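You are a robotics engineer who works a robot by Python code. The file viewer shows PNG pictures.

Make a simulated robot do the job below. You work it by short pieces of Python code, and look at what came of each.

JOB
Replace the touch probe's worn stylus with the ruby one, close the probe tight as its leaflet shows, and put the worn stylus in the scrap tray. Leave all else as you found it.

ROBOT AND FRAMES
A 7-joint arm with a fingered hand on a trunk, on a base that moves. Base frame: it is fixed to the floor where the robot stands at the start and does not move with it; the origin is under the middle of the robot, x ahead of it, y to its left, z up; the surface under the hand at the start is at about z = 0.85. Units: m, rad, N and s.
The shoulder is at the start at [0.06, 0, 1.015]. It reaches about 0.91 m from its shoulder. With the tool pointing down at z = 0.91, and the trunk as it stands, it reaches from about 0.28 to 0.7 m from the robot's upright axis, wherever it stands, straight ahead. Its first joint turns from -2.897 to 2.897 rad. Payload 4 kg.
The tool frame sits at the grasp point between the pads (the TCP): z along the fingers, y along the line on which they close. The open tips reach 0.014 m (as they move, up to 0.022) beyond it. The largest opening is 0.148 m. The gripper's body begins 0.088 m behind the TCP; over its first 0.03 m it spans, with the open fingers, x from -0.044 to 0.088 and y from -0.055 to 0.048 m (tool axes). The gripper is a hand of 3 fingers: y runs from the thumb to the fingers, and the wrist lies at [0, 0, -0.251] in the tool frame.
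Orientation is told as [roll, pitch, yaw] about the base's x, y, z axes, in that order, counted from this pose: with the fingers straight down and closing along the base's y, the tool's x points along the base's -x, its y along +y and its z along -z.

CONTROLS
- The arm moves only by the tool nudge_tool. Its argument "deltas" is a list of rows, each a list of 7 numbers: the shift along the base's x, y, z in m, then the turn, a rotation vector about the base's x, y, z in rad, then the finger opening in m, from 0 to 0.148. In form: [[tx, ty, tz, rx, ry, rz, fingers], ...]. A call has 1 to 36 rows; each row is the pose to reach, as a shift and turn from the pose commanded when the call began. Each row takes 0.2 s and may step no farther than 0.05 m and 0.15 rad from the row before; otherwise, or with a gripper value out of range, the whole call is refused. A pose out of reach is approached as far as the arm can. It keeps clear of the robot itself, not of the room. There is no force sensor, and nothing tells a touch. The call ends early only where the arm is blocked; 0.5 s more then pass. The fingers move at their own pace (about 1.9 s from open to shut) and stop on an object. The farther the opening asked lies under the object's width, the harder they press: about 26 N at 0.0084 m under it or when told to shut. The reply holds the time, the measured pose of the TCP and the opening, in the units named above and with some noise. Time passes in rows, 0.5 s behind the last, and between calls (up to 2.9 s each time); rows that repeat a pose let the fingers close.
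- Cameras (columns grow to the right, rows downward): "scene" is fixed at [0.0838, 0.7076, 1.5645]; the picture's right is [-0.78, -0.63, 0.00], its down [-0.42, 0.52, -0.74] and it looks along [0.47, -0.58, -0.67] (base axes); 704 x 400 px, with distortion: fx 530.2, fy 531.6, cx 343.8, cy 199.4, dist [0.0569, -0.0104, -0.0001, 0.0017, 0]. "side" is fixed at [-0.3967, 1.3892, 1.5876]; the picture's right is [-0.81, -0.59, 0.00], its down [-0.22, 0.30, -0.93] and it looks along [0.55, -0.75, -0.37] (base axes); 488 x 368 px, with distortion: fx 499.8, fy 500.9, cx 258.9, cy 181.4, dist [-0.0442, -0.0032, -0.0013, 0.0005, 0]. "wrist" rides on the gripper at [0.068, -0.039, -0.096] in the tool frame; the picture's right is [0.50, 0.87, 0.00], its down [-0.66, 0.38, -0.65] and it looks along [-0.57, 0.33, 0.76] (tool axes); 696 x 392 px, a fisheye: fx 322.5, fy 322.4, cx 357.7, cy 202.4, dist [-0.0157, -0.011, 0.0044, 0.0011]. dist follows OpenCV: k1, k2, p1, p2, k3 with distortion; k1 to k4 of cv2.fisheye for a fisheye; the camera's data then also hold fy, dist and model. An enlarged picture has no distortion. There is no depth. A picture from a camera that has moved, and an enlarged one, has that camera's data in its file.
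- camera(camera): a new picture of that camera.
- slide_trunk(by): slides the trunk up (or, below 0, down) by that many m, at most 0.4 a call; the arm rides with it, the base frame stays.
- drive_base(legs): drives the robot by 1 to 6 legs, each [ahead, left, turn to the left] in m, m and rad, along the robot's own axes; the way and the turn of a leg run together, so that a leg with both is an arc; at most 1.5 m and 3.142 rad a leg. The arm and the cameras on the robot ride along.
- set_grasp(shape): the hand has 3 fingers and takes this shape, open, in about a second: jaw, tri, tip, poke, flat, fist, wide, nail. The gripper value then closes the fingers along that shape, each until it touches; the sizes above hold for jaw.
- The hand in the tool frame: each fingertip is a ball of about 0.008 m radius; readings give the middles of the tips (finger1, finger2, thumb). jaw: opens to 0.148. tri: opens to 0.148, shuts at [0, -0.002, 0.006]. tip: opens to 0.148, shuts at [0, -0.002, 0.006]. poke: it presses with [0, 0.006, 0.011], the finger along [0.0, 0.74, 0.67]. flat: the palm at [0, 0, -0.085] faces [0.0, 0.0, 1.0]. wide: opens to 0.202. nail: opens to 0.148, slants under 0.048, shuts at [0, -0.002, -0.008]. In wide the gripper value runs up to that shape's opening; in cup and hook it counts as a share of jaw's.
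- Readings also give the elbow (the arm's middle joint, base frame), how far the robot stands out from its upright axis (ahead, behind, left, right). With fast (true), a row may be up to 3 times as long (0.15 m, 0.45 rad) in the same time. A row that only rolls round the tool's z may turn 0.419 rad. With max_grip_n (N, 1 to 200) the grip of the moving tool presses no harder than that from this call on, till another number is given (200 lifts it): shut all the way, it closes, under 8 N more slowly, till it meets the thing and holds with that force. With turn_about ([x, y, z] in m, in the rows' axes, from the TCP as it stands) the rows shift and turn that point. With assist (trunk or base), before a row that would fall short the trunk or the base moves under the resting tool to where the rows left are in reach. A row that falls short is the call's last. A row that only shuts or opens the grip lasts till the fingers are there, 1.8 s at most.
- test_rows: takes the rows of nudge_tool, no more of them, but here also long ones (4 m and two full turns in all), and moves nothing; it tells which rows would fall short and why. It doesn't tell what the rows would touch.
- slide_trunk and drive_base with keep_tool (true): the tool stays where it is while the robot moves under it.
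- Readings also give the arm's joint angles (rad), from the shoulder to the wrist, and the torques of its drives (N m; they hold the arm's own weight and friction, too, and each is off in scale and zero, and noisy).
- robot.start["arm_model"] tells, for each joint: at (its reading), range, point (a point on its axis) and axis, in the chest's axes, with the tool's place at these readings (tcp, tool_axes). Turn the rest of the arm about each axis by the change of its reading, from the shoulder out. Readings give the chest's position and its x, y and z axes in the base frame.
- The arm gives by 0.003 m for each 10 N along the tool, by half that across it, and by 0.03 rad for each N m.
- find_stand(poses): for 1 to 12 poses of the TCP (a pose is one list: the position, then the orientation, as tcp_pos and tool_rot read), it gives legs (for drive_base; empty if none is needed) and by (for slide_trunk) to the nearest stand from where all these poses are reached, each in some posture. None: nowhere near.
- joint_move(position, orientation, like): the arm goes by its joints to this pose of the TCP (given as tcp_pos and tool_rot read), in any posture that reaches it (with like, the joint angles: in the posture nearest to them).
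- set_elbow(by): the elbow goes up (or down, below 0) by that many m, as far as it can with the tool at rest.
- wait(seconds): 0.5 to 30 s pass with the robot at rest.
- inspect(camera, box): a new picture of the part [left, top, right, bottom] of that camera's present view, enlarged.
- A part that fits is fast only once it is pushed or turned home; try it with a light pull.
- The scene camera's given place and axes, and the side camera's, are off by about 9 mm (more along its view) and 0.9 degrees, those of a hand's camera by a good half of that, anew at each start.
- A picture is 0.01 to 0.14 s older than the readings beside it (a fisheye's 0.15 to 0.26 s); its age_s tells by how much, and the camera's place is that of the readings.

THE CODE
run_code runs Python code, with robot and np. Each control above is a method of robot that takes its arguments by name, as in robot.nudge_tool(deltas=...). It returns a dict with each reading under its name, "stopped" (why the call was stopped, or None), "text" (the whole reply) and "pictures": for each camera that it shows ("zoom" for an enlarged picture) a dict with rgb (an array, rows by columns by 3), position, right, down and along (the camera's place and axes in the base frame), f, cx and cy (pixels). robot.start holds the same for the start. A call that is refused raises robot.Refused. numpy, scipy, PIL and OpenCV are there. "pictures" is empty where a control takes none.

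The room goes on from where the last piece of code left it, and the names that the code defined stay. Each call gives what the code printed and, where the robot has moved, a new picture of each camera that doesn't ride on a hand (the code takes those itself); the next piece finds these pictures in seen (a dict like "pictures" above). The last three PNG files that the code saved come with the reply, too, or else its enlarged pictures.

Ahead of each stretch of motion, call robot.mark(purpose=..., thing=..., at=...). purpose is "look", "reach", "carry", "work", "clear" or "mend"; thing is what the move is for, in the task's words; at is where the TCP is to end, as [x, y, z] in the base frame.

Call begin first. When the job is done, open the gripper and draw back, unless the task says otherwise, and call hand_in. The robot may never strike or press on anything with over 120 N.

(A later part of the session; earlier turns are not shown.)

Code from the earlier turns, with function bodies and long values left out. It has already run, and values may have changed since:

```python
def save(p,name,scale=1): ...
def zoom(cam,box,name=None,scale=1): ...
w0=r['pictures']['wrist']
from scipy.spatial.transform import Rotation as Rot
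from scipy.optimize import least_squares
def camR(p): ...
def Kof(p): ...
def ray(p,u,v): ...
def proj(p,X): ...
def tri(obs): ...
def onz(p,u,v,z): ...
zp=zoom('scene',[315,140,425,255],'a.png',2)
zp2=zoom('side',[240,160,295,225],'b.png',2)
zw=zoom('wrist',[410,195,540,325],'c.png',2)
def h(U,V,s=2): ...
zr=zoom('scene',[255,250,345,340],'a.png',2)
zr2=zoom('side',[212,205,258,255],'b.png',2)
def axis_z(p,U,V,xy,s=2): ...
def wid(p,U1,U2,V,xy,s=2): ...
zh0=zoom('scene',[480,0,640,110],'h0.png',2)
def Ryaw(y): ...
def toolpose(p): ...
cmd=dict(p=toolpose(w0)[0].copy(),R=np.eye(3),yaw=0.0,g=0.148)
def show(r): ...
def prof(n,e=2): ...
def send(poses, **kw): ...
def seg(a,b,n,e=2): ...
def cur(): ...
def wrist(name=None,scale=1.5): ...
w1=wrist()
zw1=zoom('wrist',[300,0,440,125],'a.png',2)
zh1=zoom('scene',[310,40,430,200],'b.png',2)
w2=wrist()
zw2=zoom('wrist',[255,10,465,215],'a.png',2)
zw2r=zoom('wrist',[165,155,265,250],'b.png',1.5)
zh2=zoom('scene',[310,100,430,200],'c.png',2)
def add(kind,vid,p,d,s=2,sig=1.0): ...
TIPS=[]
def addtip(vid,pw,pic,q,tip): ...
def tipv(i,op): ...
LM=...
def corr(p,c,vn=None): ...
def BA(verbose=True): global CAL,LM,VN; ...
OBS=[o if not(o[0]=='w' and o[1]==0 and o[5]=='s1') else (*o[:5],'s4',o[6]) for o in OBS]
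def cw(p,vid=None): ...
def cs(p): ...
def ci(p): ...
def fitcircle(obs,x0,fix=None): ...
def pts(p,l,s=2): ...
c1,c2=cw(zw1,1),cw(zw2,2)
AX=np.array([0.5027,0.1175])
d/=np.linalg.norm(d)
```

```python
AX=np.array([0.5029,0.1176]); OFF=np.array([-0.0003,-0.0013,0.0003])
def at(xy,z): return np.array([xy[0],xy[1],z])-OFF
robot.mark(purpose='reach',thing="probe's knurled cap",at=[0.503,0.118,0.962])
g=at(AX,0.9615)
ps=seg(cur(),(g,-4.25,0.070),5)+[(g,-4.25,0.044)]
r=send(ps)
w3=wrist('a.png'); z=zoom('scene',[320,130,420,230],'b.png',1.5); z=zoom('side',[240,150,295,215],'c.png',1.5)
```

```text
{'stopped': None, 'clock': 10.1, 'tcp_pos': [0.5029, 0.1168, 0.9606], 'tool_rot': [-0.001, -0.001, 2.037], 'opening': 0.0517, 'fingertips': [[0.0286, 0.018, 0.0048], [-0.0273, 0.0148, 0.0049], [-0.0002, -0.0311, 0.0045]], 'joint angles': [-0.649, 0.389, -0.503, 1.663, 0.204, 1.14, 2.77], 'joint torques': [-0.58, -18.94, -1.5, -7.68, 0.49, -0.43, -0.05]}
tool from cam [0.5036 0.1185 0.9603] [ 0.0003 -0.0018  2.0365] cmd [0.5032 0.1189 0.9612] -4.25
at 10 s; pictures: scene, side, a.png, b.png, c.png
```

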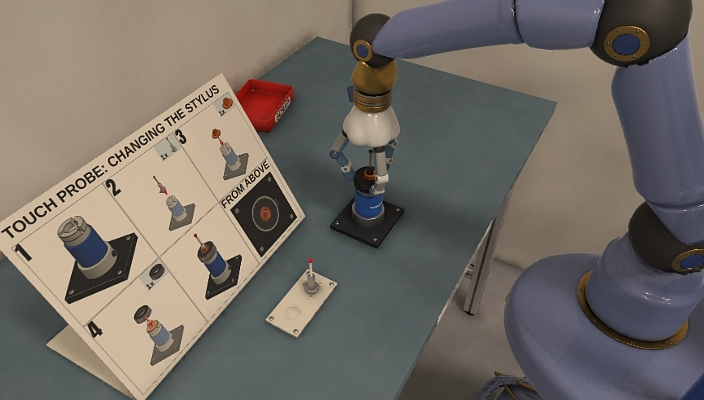

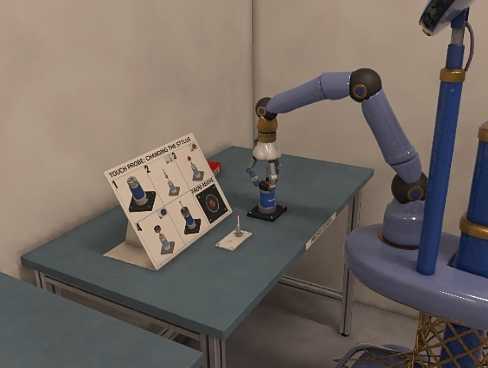

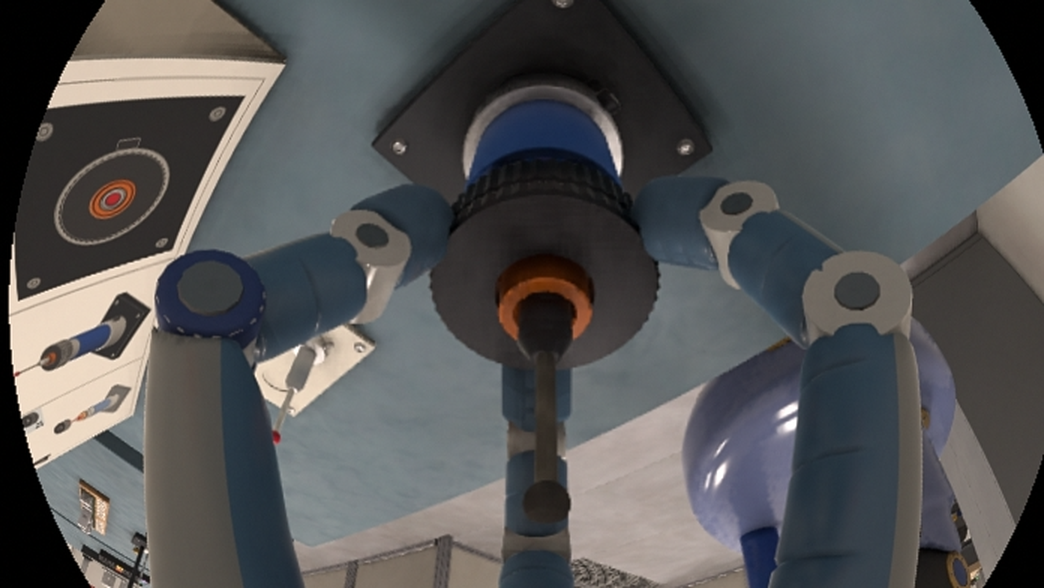

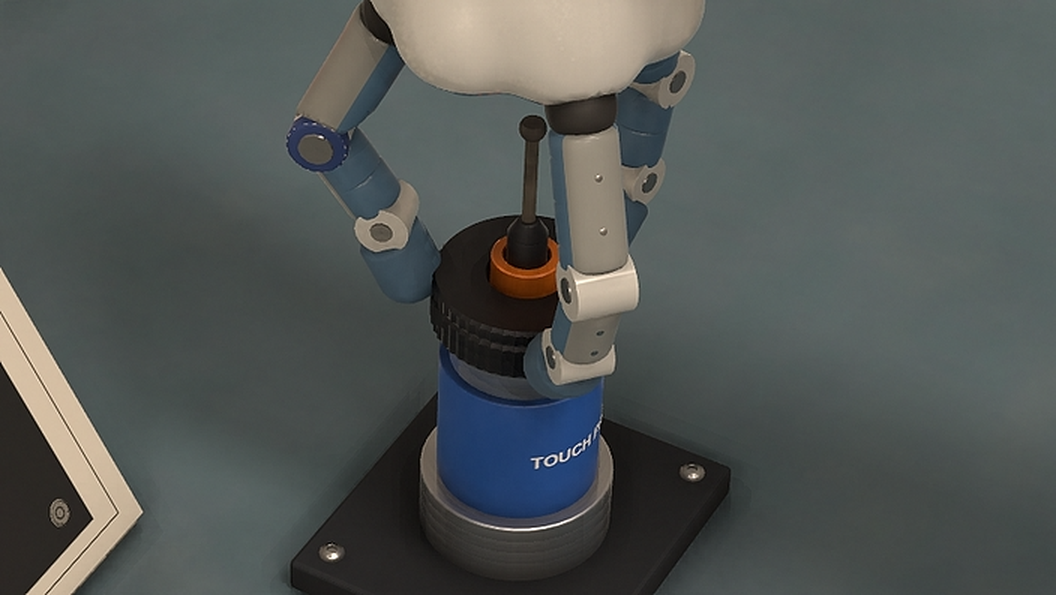

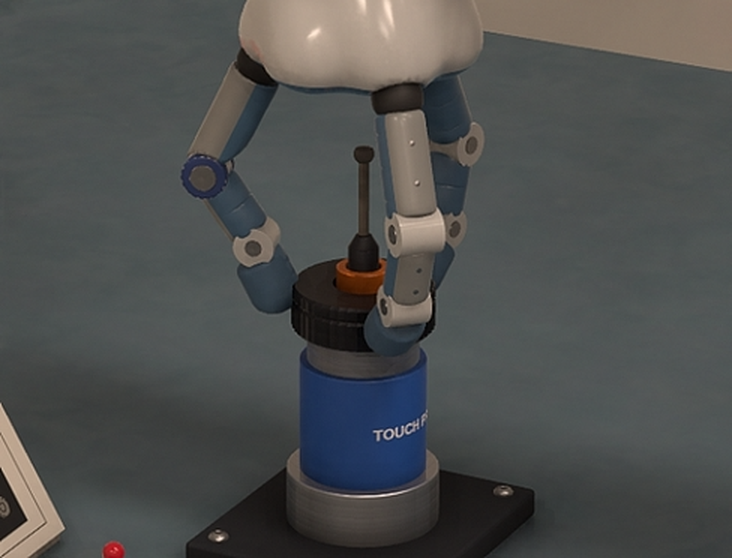

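```python
zs_before=zoom('side',[250,165,285,200]); zw3=zoom('wrist',[255,60,465,260])
robot.mark(purpose='work',thing="unscrew the probe's cap",at=[0.503,0.118,0.963])
a=cur(); g=np.array([0.5030,0.1178,0.9612])
ps=[(a[0]+(g-a[0])*0.5,-4.19,0.044),(g,-4.07,0.044)]
y=-4.07
for dy in [0.2,0.28]+[0.33]*6+[0.28,0.15]:
    y+=dy; ps.append((g+[0,0,(y+4.07)/(2*np.pi)*0.002],y,0.044))
try:
    r=send(ps)
except robot.Refused as e: print('refused',e)
w4=wrist('a.png'); zs_after=zoom('side',[250,165,285,200],'c.png',2); save(zs_before,'b.png',2)
```

```text
{'stopped': None, 'clock': 12.9, 'tcp_pos': [0.5019, 0.1161, 0.9623], 'tool_rot': [0.0, -0.003, -1.18], 'opening': 0.0518, 'fingertips': [[0.0288, 0.0155, 0.0054], [-0.0283, 0.0147, 0.0048], [0.0, -0.0315, 0.0049]], 'joint angles': [-0.229, 0.349, 0.038, 1.669, -0.021, 1.126, -0.117], 'joint torques': [-1.05, -20.58, 2.36, -8.93, 0.8, -0.63, -0.01]}
tool from cam [0.5018 0.1163 0.9616] [-0.0005 -0.0042 -1.179 ] cmd [0.503  0.1178 0.9621] -1.1799999999999995
at 13 s; pictures: scene, side, a.png, c.png, b.png
```

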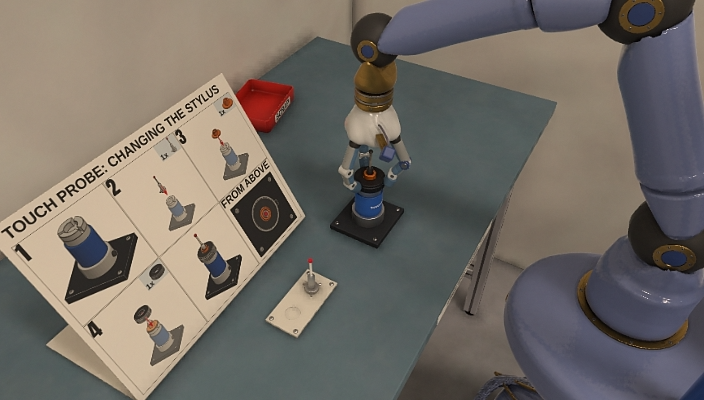

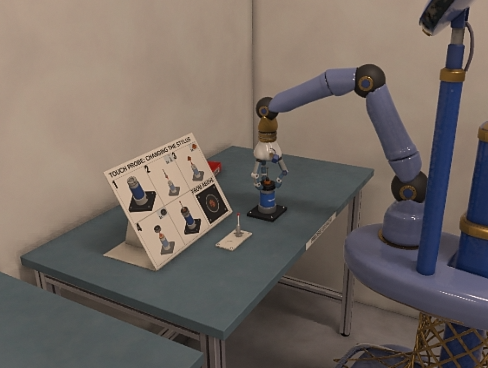

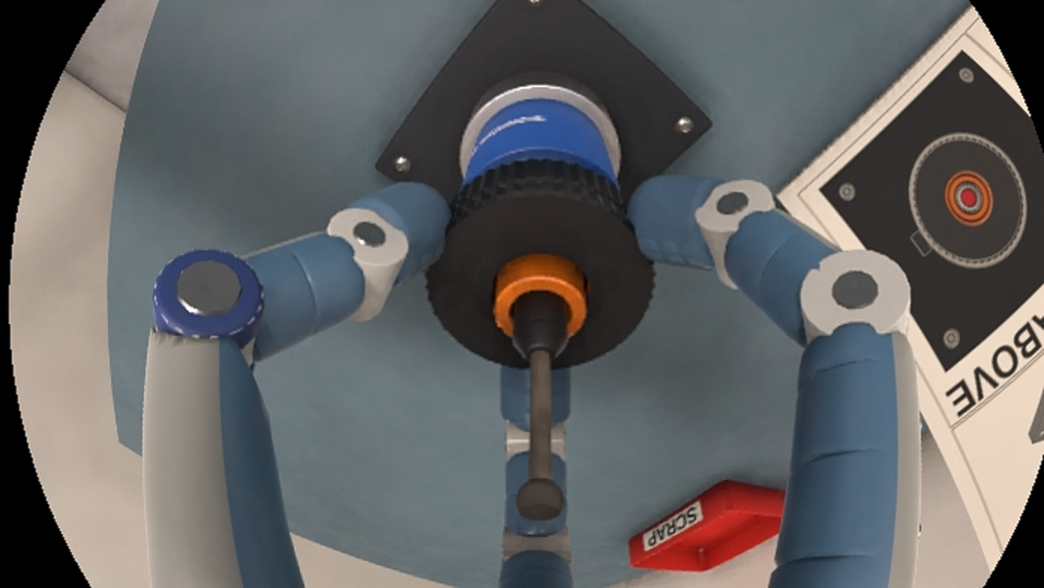

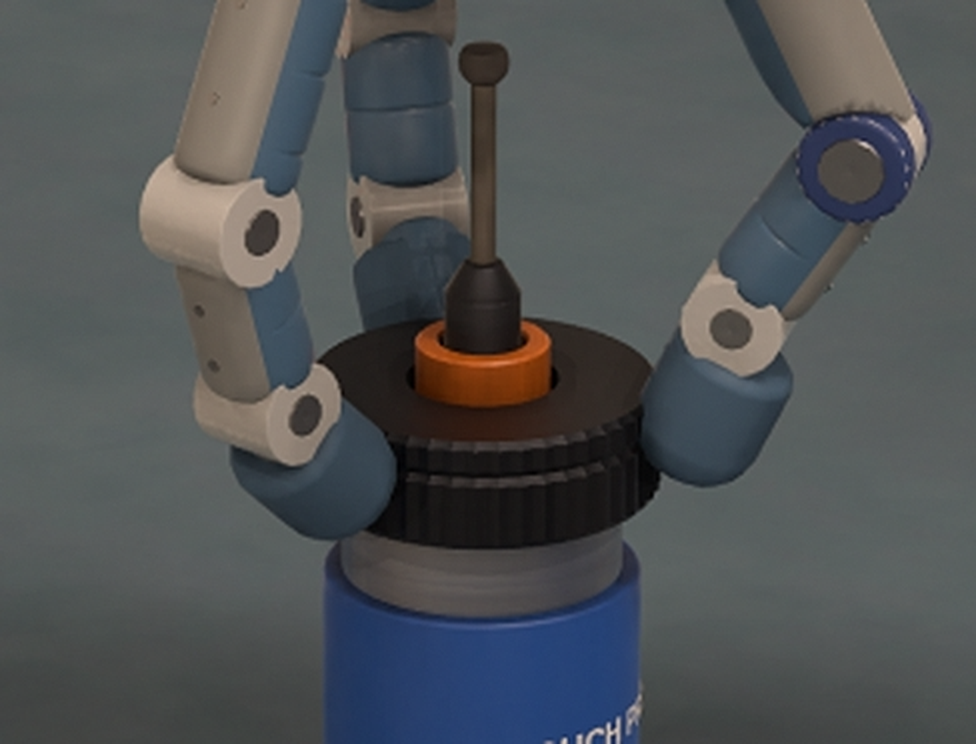

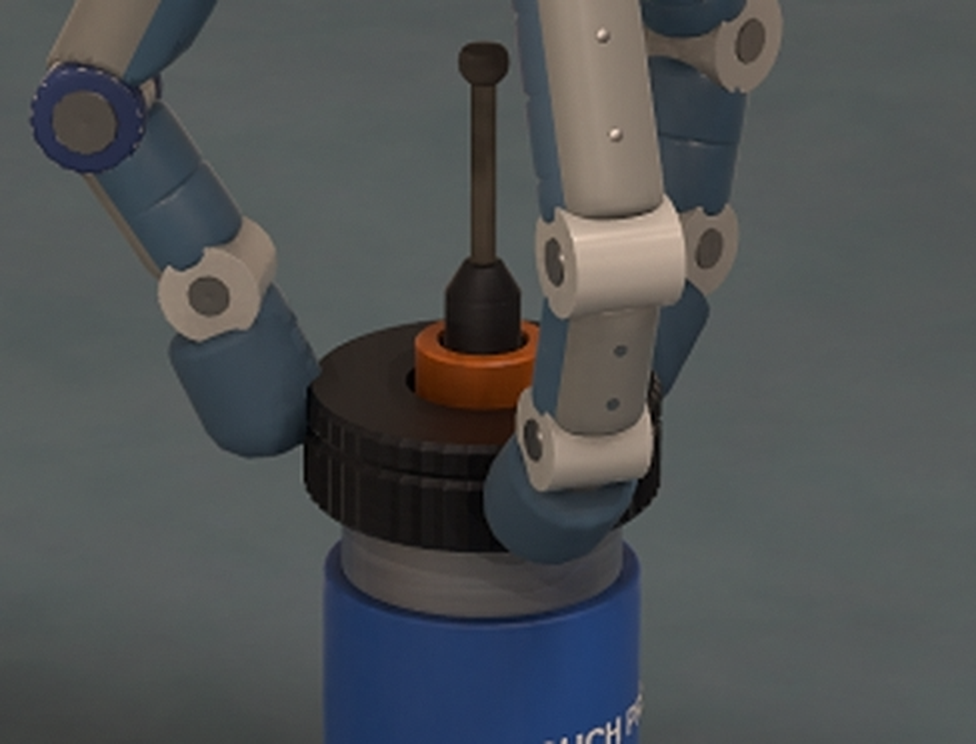

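```python
zw4=zoom('wrist',[255,60,465,260],'b.png',1.5); save(zw3,'a.png',1.5)
def gray(p): return p['rgb'].astype(float).mean(2)
def edge(p,cols,r0,r1,sign=1,ch=None):
    g=(gray(p) if ch is None else p['rgb'][...,ch].astype(float))[r0:r1,cols[0]:cols[1]].mean(1); d=np.diff(g)*sign; i=np.argmax(d); lo,hi=max(i-2,0),i+3; w=np.clip(d[lo:hi],0,None); return r0+.5+(w@np.arange(lo,lo+len(w)))/w.sum()
for p in (zs_before,zs_after): print(edge(p,(222,240),265,285),edge(p,(230,250),195,210,-1,0),edge(p,(230,250),305,320,1,2),p['f'])
```

```text
275.72585871678547 203.86405529953916 311.61645101663584 5333.2
274.2 202.43408239700375 311.2338003502627 5333.2
at 13 s; pictures: b.png, a.png
```

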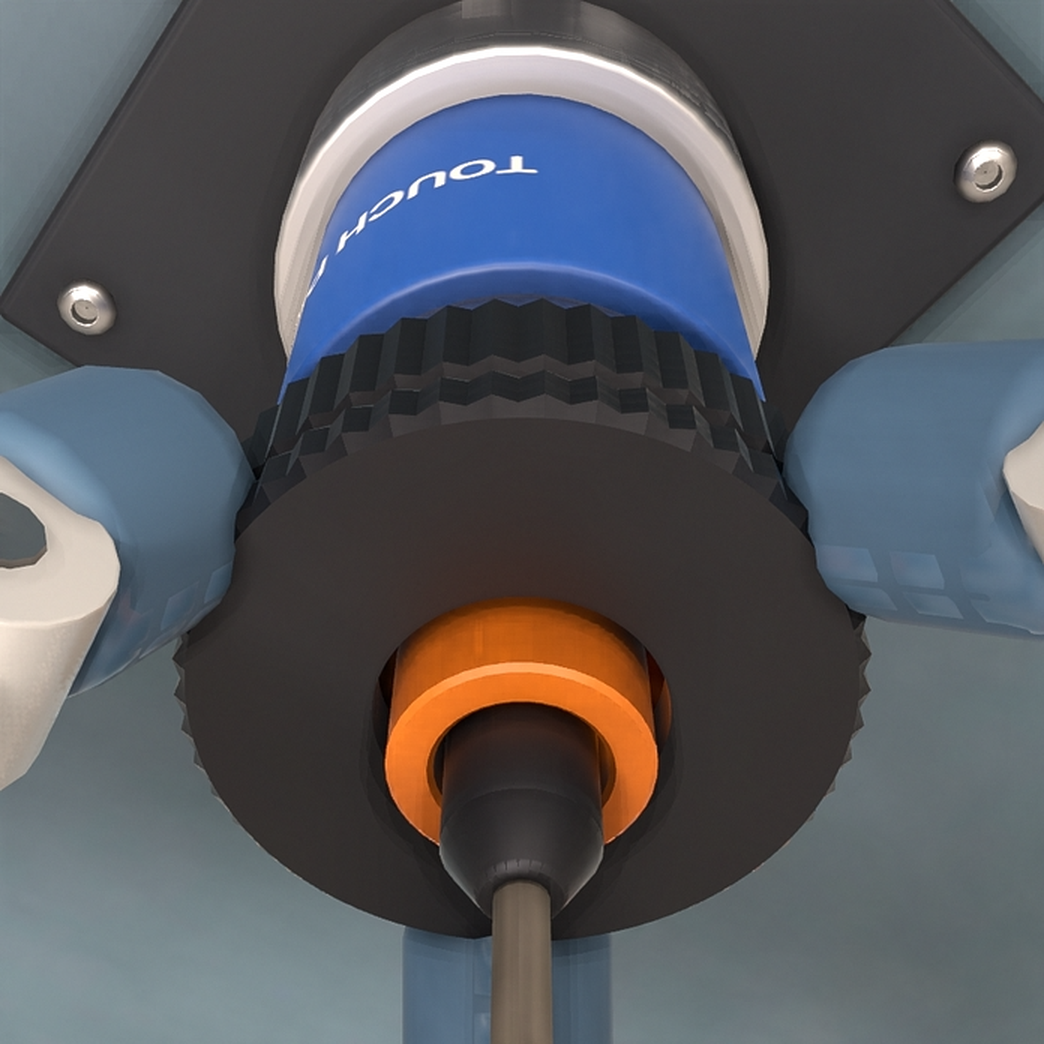

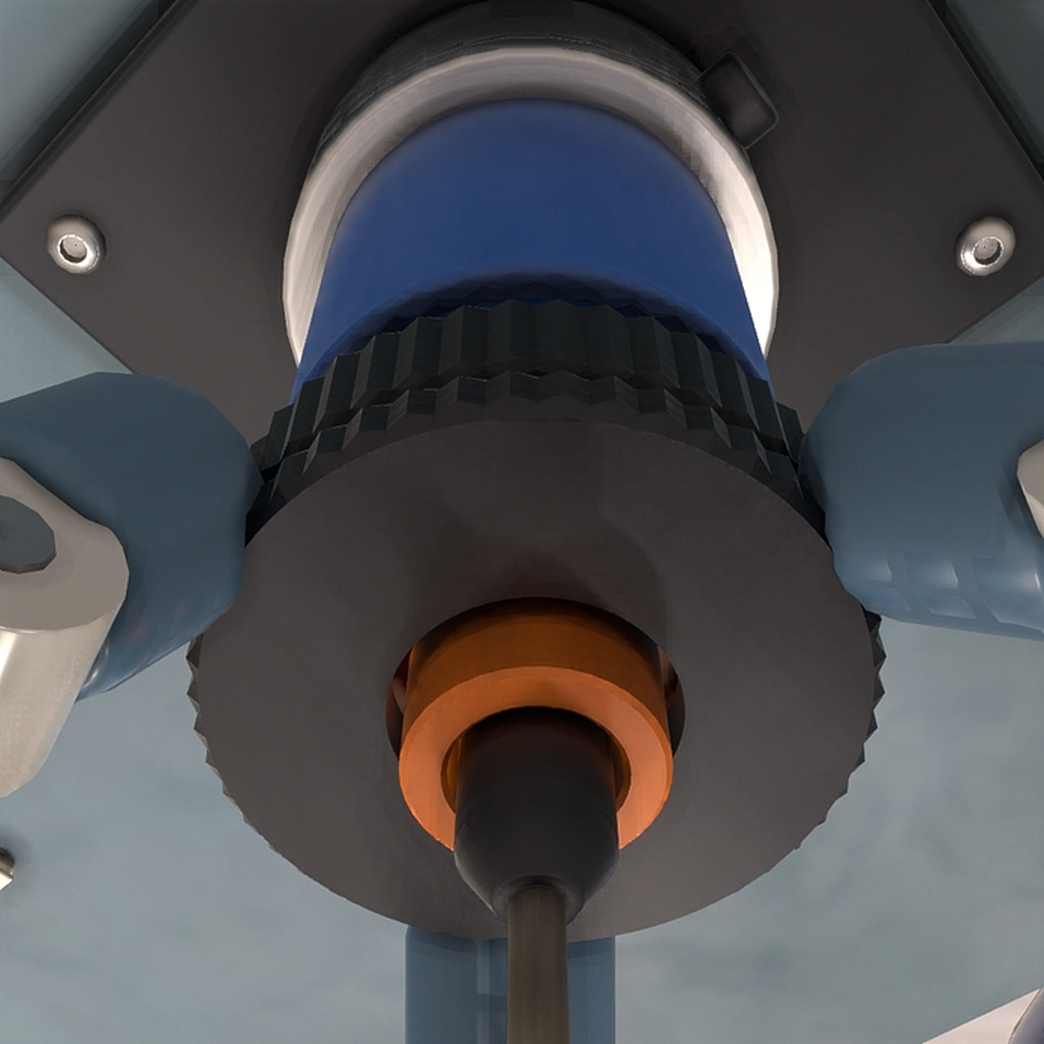

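```python
def turn(total,dz,step=0.33,grip=None,xy=None):
    a=cur(); n=int(np.ceil(abs(total)/step))+1
    b=a[0]+[0,0,dz]
    if xy is not None: b[:2]=xy
    return seg(a,(b,a[1]+total,a[2] if grip is None else grip),n,1)
ps=turn(2.75,0.0017,xy=(0.5033,0.1182))
print(robot.test_rows(deltas=[[*(p-cmd['p']),0,0,y-cmd['yaw'],g] for p,y,g in ps])['text'])
r=send(ps)
w5=wrist('a.png'); zs5=zoom('side',[250,165,285,200],'c.png',2)
for p in (zs_before,zs_after,zs5): print(edge(p,(222,240),255,285),edge(p,(230,250),190,210,-1,0),edge(p,(230,250),305,320,1,2),p['f'])
```

```text
every row is in reach
fingertips at the last pose, as now bent (base frame): [[0.487, 0.089, 0.959], [0.488, 0.146, 0.959], [0.534, 0.118, 0.959]]
{'stopped': None, 'clock': 15.2, 'tcp_pos': [0.5024, 0.1164, 0.9623], 'tool_rot': [0.001, 0.002, 1.576], 'opening': 0.0514, 'fingertips': [[0.0288, 0.0155, 0.0054], [-0.0269, 0.0165, 0.0049], [0.0, -0.0315, 0.0049]], 'joint angles': [0.152, 0.391, 0.532, 1.662, -0.216, 1.147, -2.71], 'joint torques': [-0.27, -22.31, 3.09, -8.88, 0.2, -0.29, -0.01]}
tool from cam [0.5025 0.1173 0.961 ] [-0.      0.0013  1.5763] cmd [0.5033 0.1182 0.9638] 1.5700000000000005
275.72585871678547 203.86405529953916 311.61645101663584 5333.2
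274.2 202.43408239700375 311.2338003502627 5333.2
277.808583106267 205.30434782608697 311.2706834532374 5333.2
at 15 s; pictures: scene, side, a.png, c.png
```

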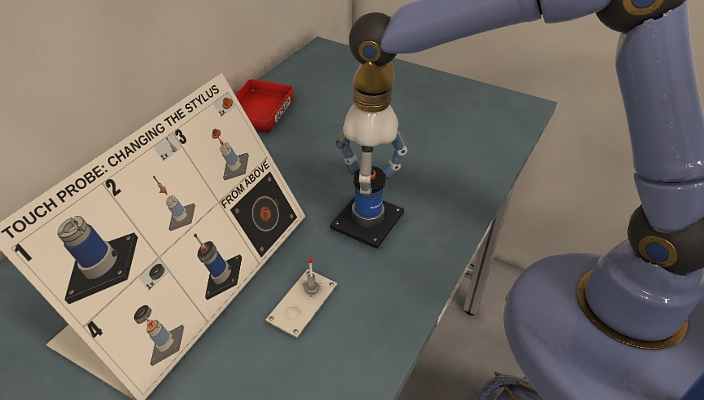

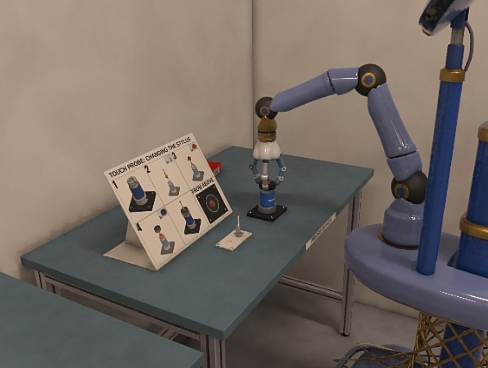

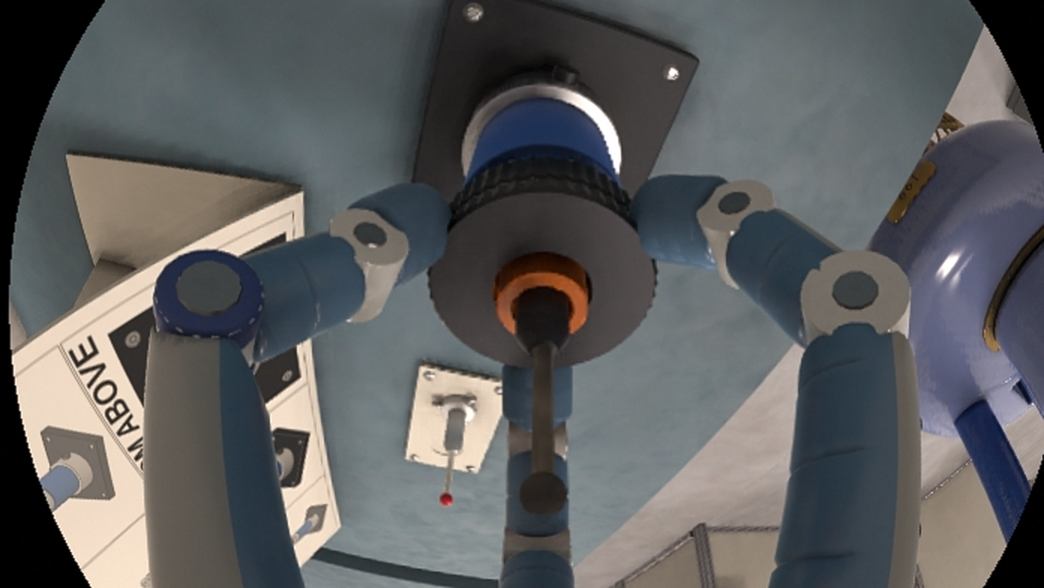

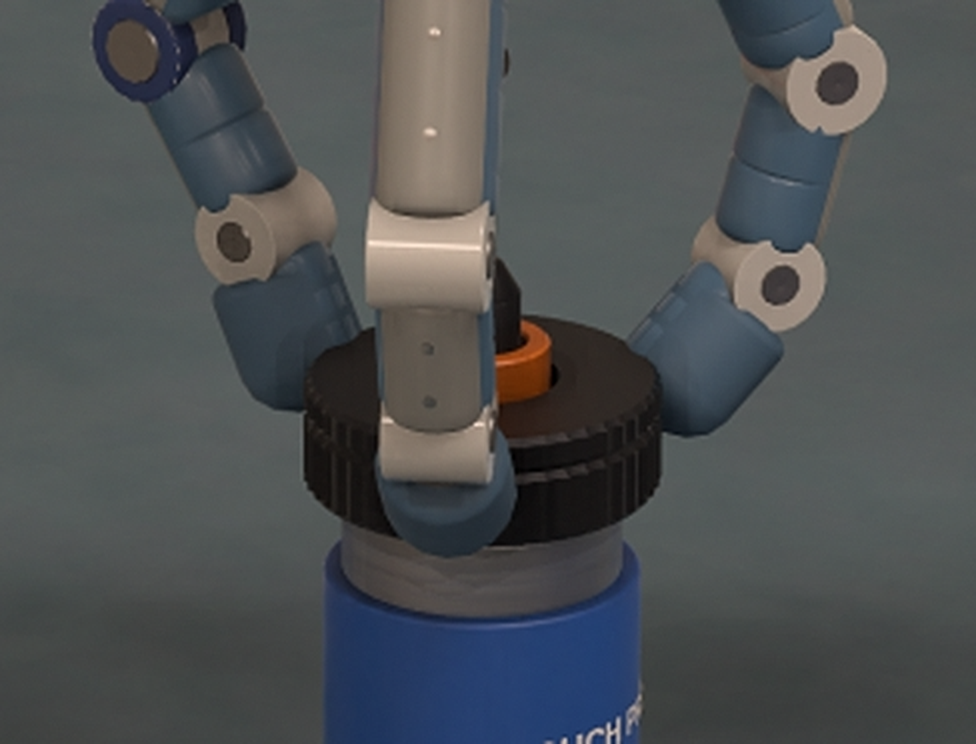

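```python
for p in (zs_before,zs_after,zs5): print(edge(p,(174,186),258,280),edge(p,(275,290),262,280), edge(p,(256,266),192,208,-1,0))
zw5=zoom('wrist',[290,0,480,190],'a.png',2)
zw5r=zoom('wrist',[250,230,360,345],'b.png',2)
zs5b=zoom('scene',[345,155,395,205],'c.png',2)
```

```text
265.68089602704987 278.4795918367347 203.17058823529413
265.74278846153845 270.57931665649784 200.70364741641336
263.32272360999195 269.1438679245283 199.21809523809523
at 15 s; pictures: a.png, b.png, c.png
```

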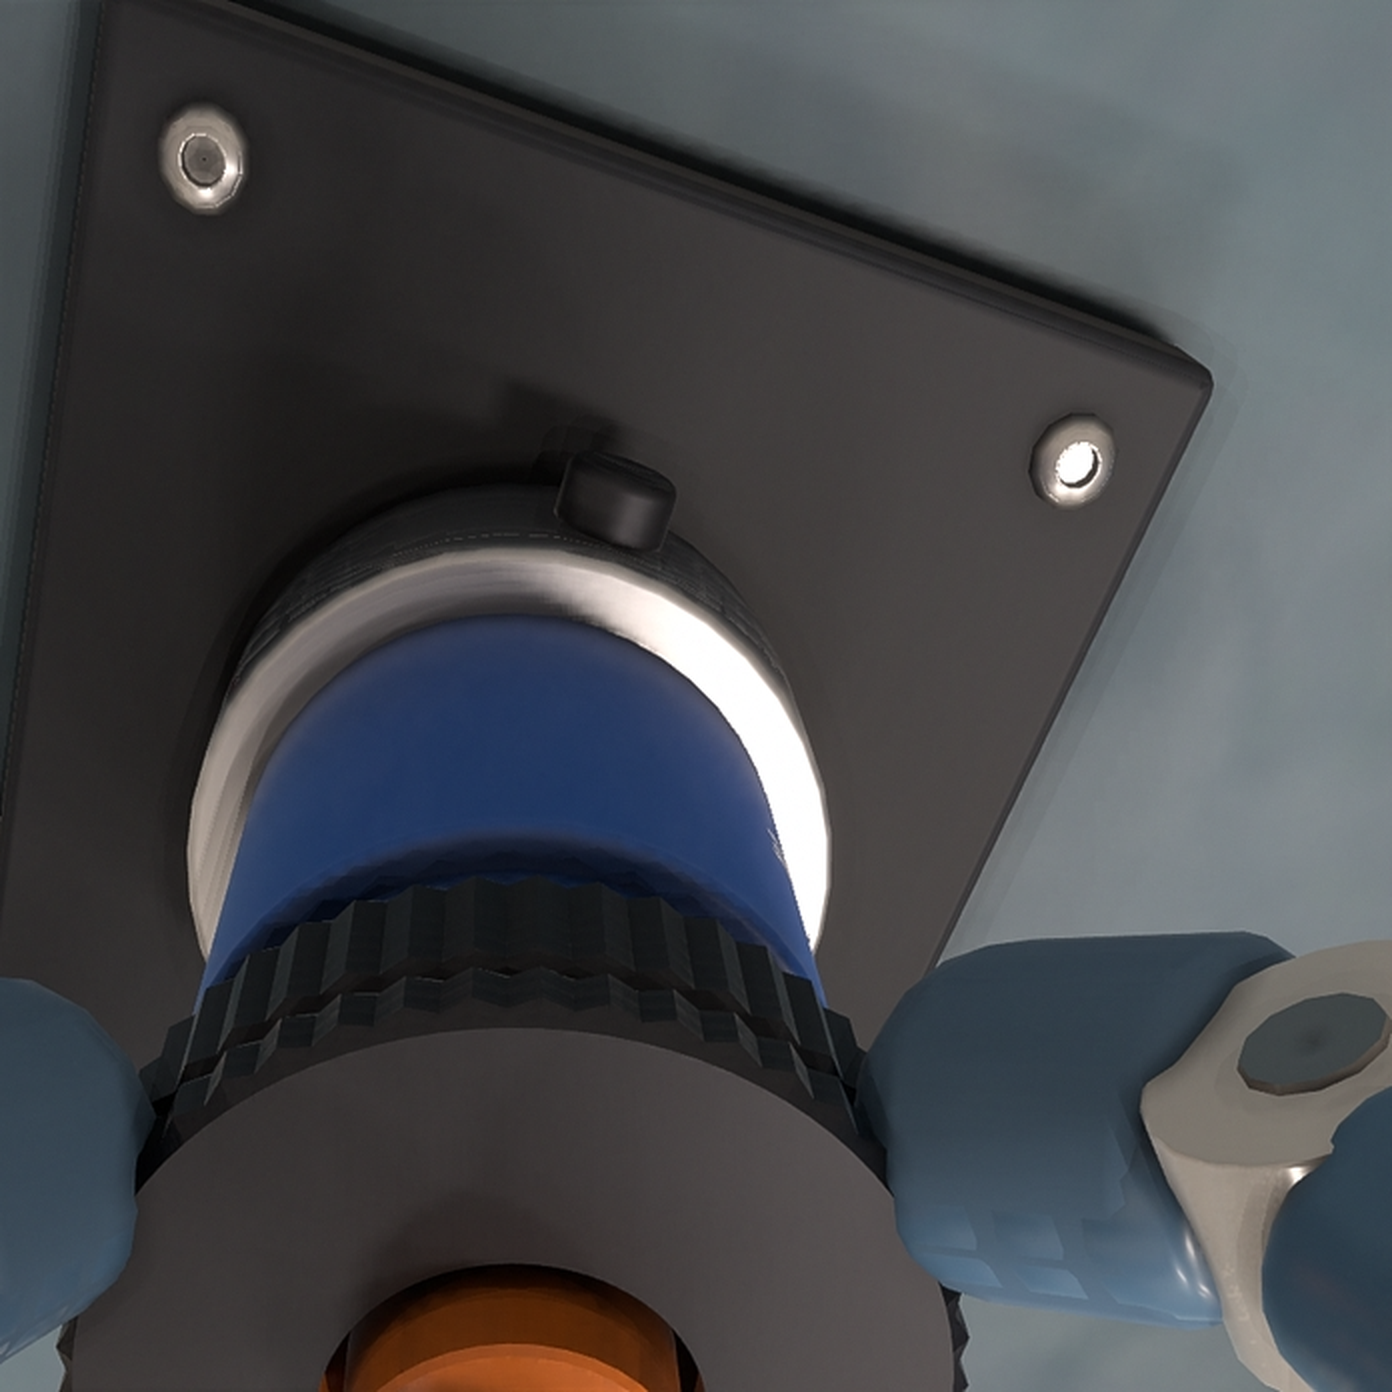

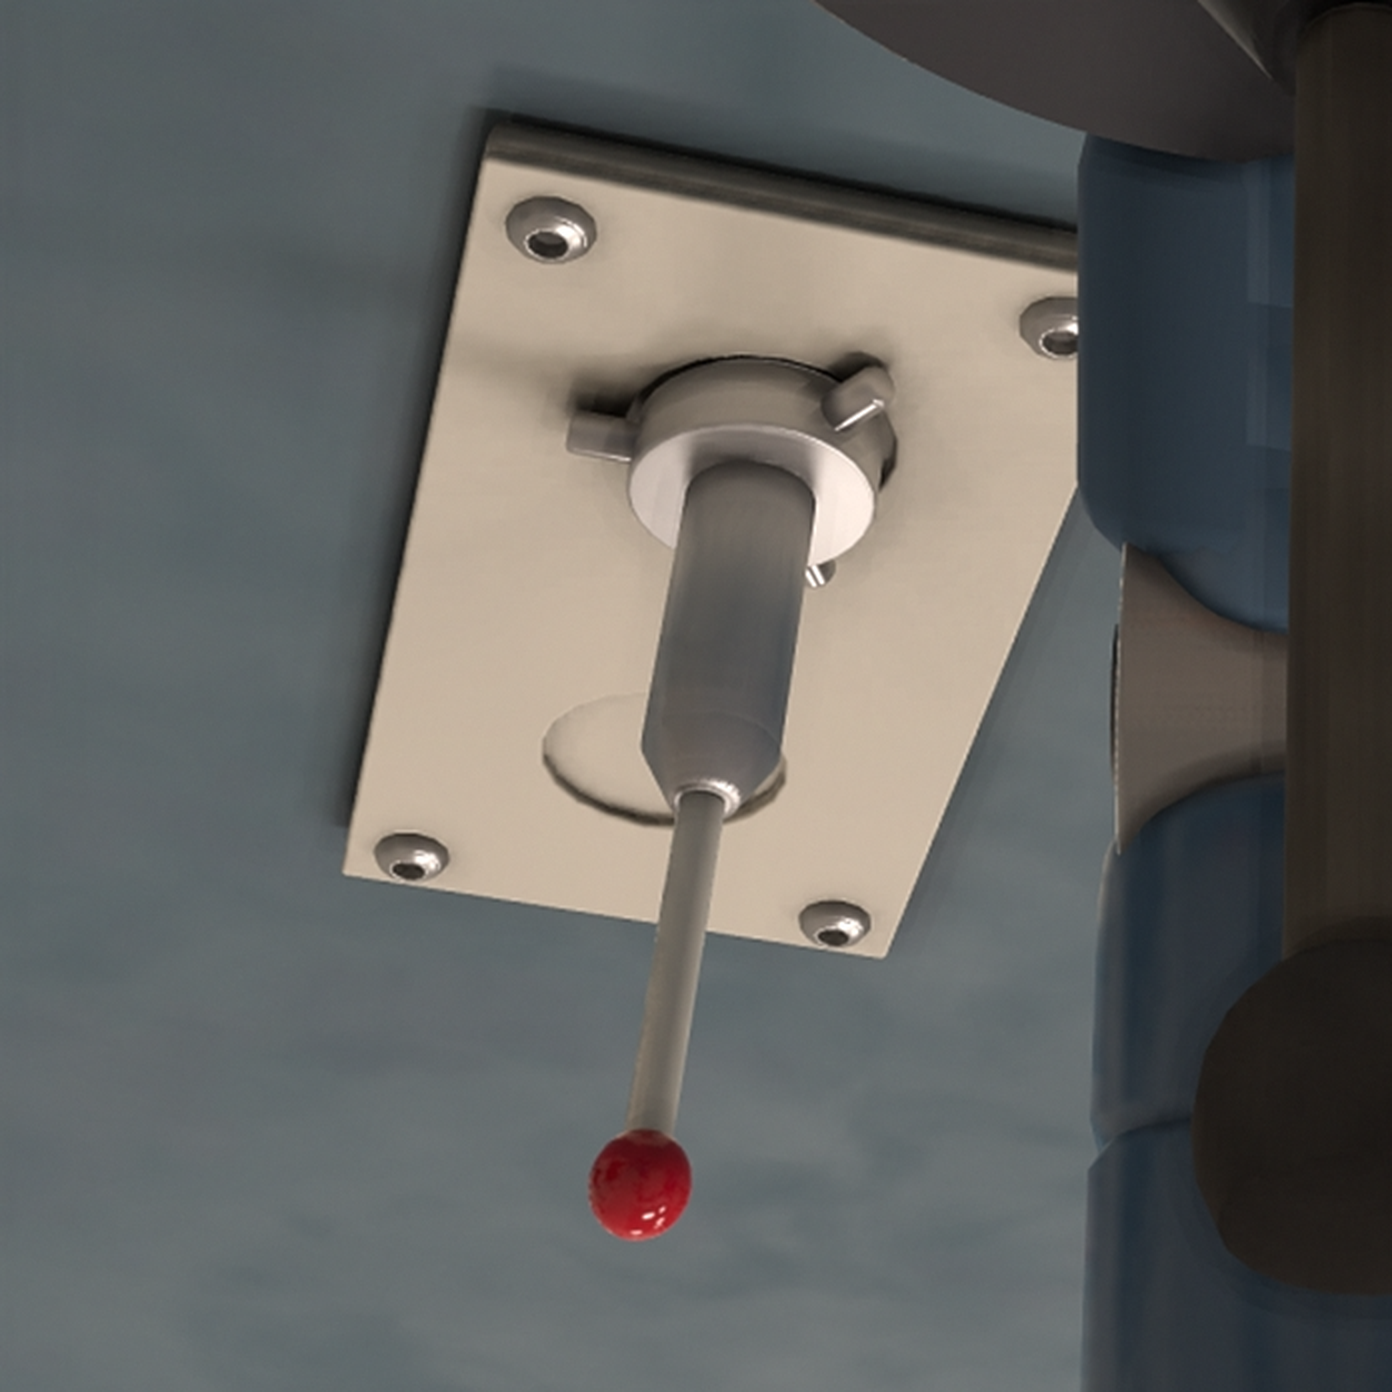

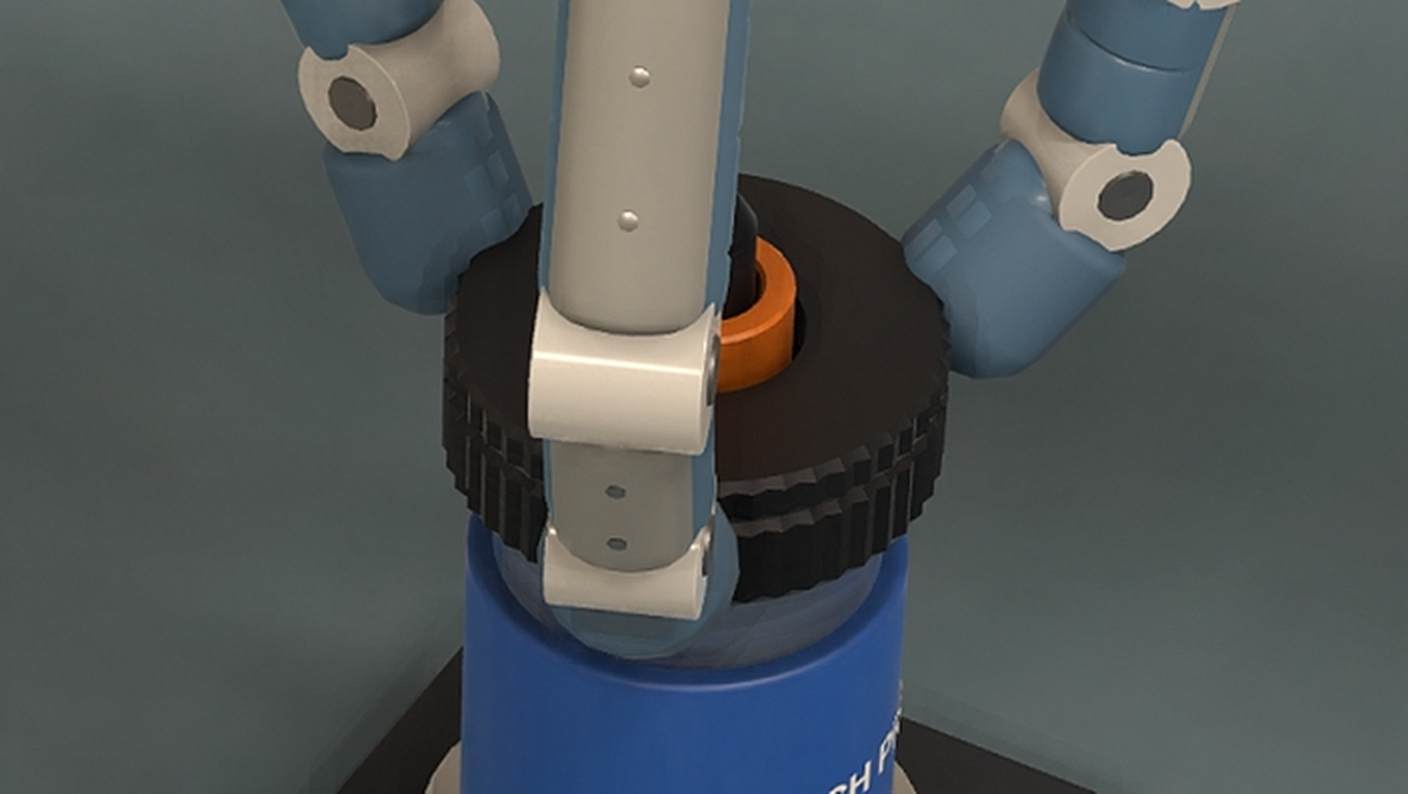

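```python
add('w',3,zw5,dict(D=(203,159),C=(1074,462)))
add('w',3,zw5r,dict(ruby=(640,1185),s4=(550,230),s3=(411,857),s2=(835,924),s1=(1061,327)),2,2.0)
CXY=np.array([0.5033,0.1183])
def rewind(yaw_to,z,open_=0.068,grip=0.044):
    a=cur(); g=np.array([*CXY,z])
    ps=[(g,a[1],open_),(g,a[1],open_)] if np.linalg.norm(g-a[0])>1e-6 else [(g,a[1],open_)]
    n=int(np.ceil(abs(yaw_to-a[1])/0.41))+1
    ps+=seg((g,a[1],open_),(g,yaw_to,open_),n,1)+[(g,yaw_to,grip)]
    return ps
robot.mark(purpose='work',thing="unscrew the probe's cap (new grip)",at=[0.503,0.118,0.963])
ps=rewind(-4.25,0.9620)
r=send(ps)
r=send(turn(2.95,0.0028))
zs6=zoom('side',[250,165,285,200],'c.png',2); w6=wrist('a.png')
print(edge(zs6,(275,290),245,280), edge(zs6,(256,266),180,208,-1,0))
```

```text
{'stopped': None, 'clock': 20.7, 'tcp_pos': [0.5023, 0.1178, 0.9617], 'tool_rot': [0.004, -0.003, 2.037], 'opening': 0.0511, 'fingertips': [[0.0293, 0.017, 0.0048], [-0.0269, 0.0165, 0.0049], [0.0001, -0.0302, 0.0052]], 'joint angles': [-0.658, 0.394, -0.515, 1.656, 0.209, 1.152, 2.765], 'joint torques': [-0.27, -20.78, -2.34, -8.12, 0.16, -0.16, 0.05]}
{'stopped': None, 'clock': 23.1, 'tcp_pos': [0.503, 0.1168, 0.9636], 'tool_rot': [-0.005, -0.005, -1.294], 'opening': 0.0508, 'fingertips': [[0.0286, 0.0146, 0.0049], [-0.0281, 0.0142, 0.0051], [-0.0002, -0.0322, 0.005]], 'joint angles': [-0.255, 0.351, 0.007, 1.658, -0.009, 1.136, -0.01], 'joint torques': [-1.29, -22.68, 2.54, -10.51, 1.03, -0.93, 0.01]}
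tool from cam [0.5028 0.1153 0.964 ] [-0.0055 -0.0057 -1.2938] cmd [0.5033 0.1183 0.9648] -1.2999999999999998
267.62731707317073 181.11002178649238
at 23 s; pictures: scene, side, c.png, a.png
```

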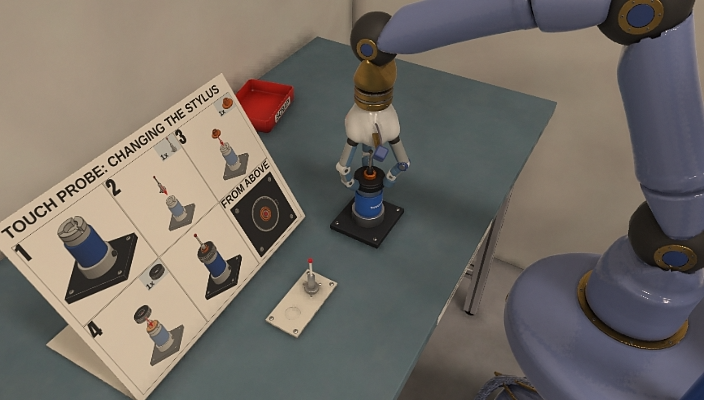

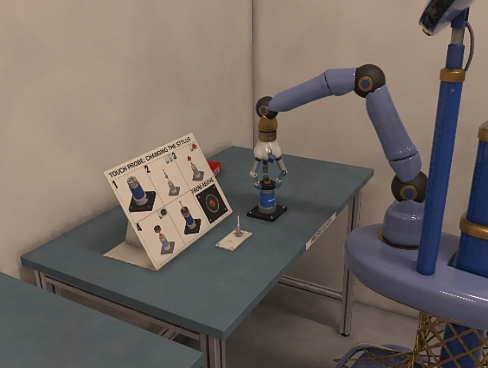

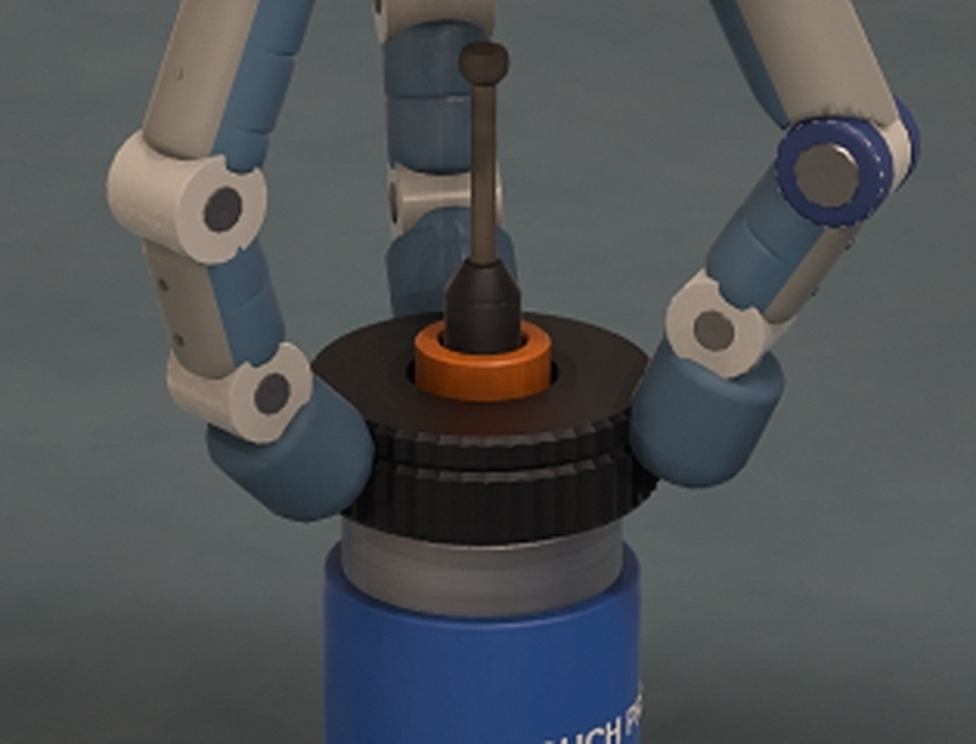

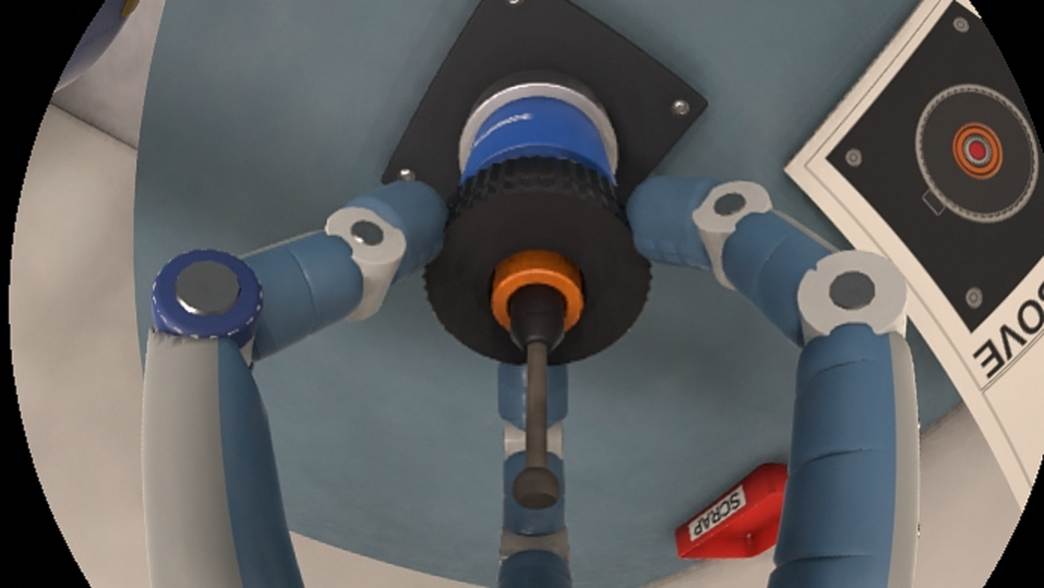

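```python
r=send(turn(2.92,0.0005))
zs7=zoom('side',[250,165,285,200],'c.png',2); w7=wrist('a.png')
print(edge(zs7,(275,290),245,280))
```

```text
{'stopped': None, 'clock': 25.4, 'tcp_pos': [0.5031, 0.1187, 0.9641], 'tool_rot': [0.0, 0.004, 1.623], 'opening': 0.0508, 'fingertips': [[0.0286, 0.0169, 0.0057], [-0.0266, 0.017, 0.0053], [-0.0003, -0.0309, 0.0051]], 'joint angles': [0.143, 0.391, 0.524, 1.656, -0.213, 1.152, -2.761], 'joint torques': [-0.05, -22.19, 3.01, -9.86, 0.0, -0.52, -0.03]}
tool from cam [0.5029 0.1173 0.9638] [0.0005 0.001  1.6244] cmd [0.5033 0.1183 0.9653] 1.62
266.9844547563805
at 25 s; pictures: scene, side, c.png, a.png
```

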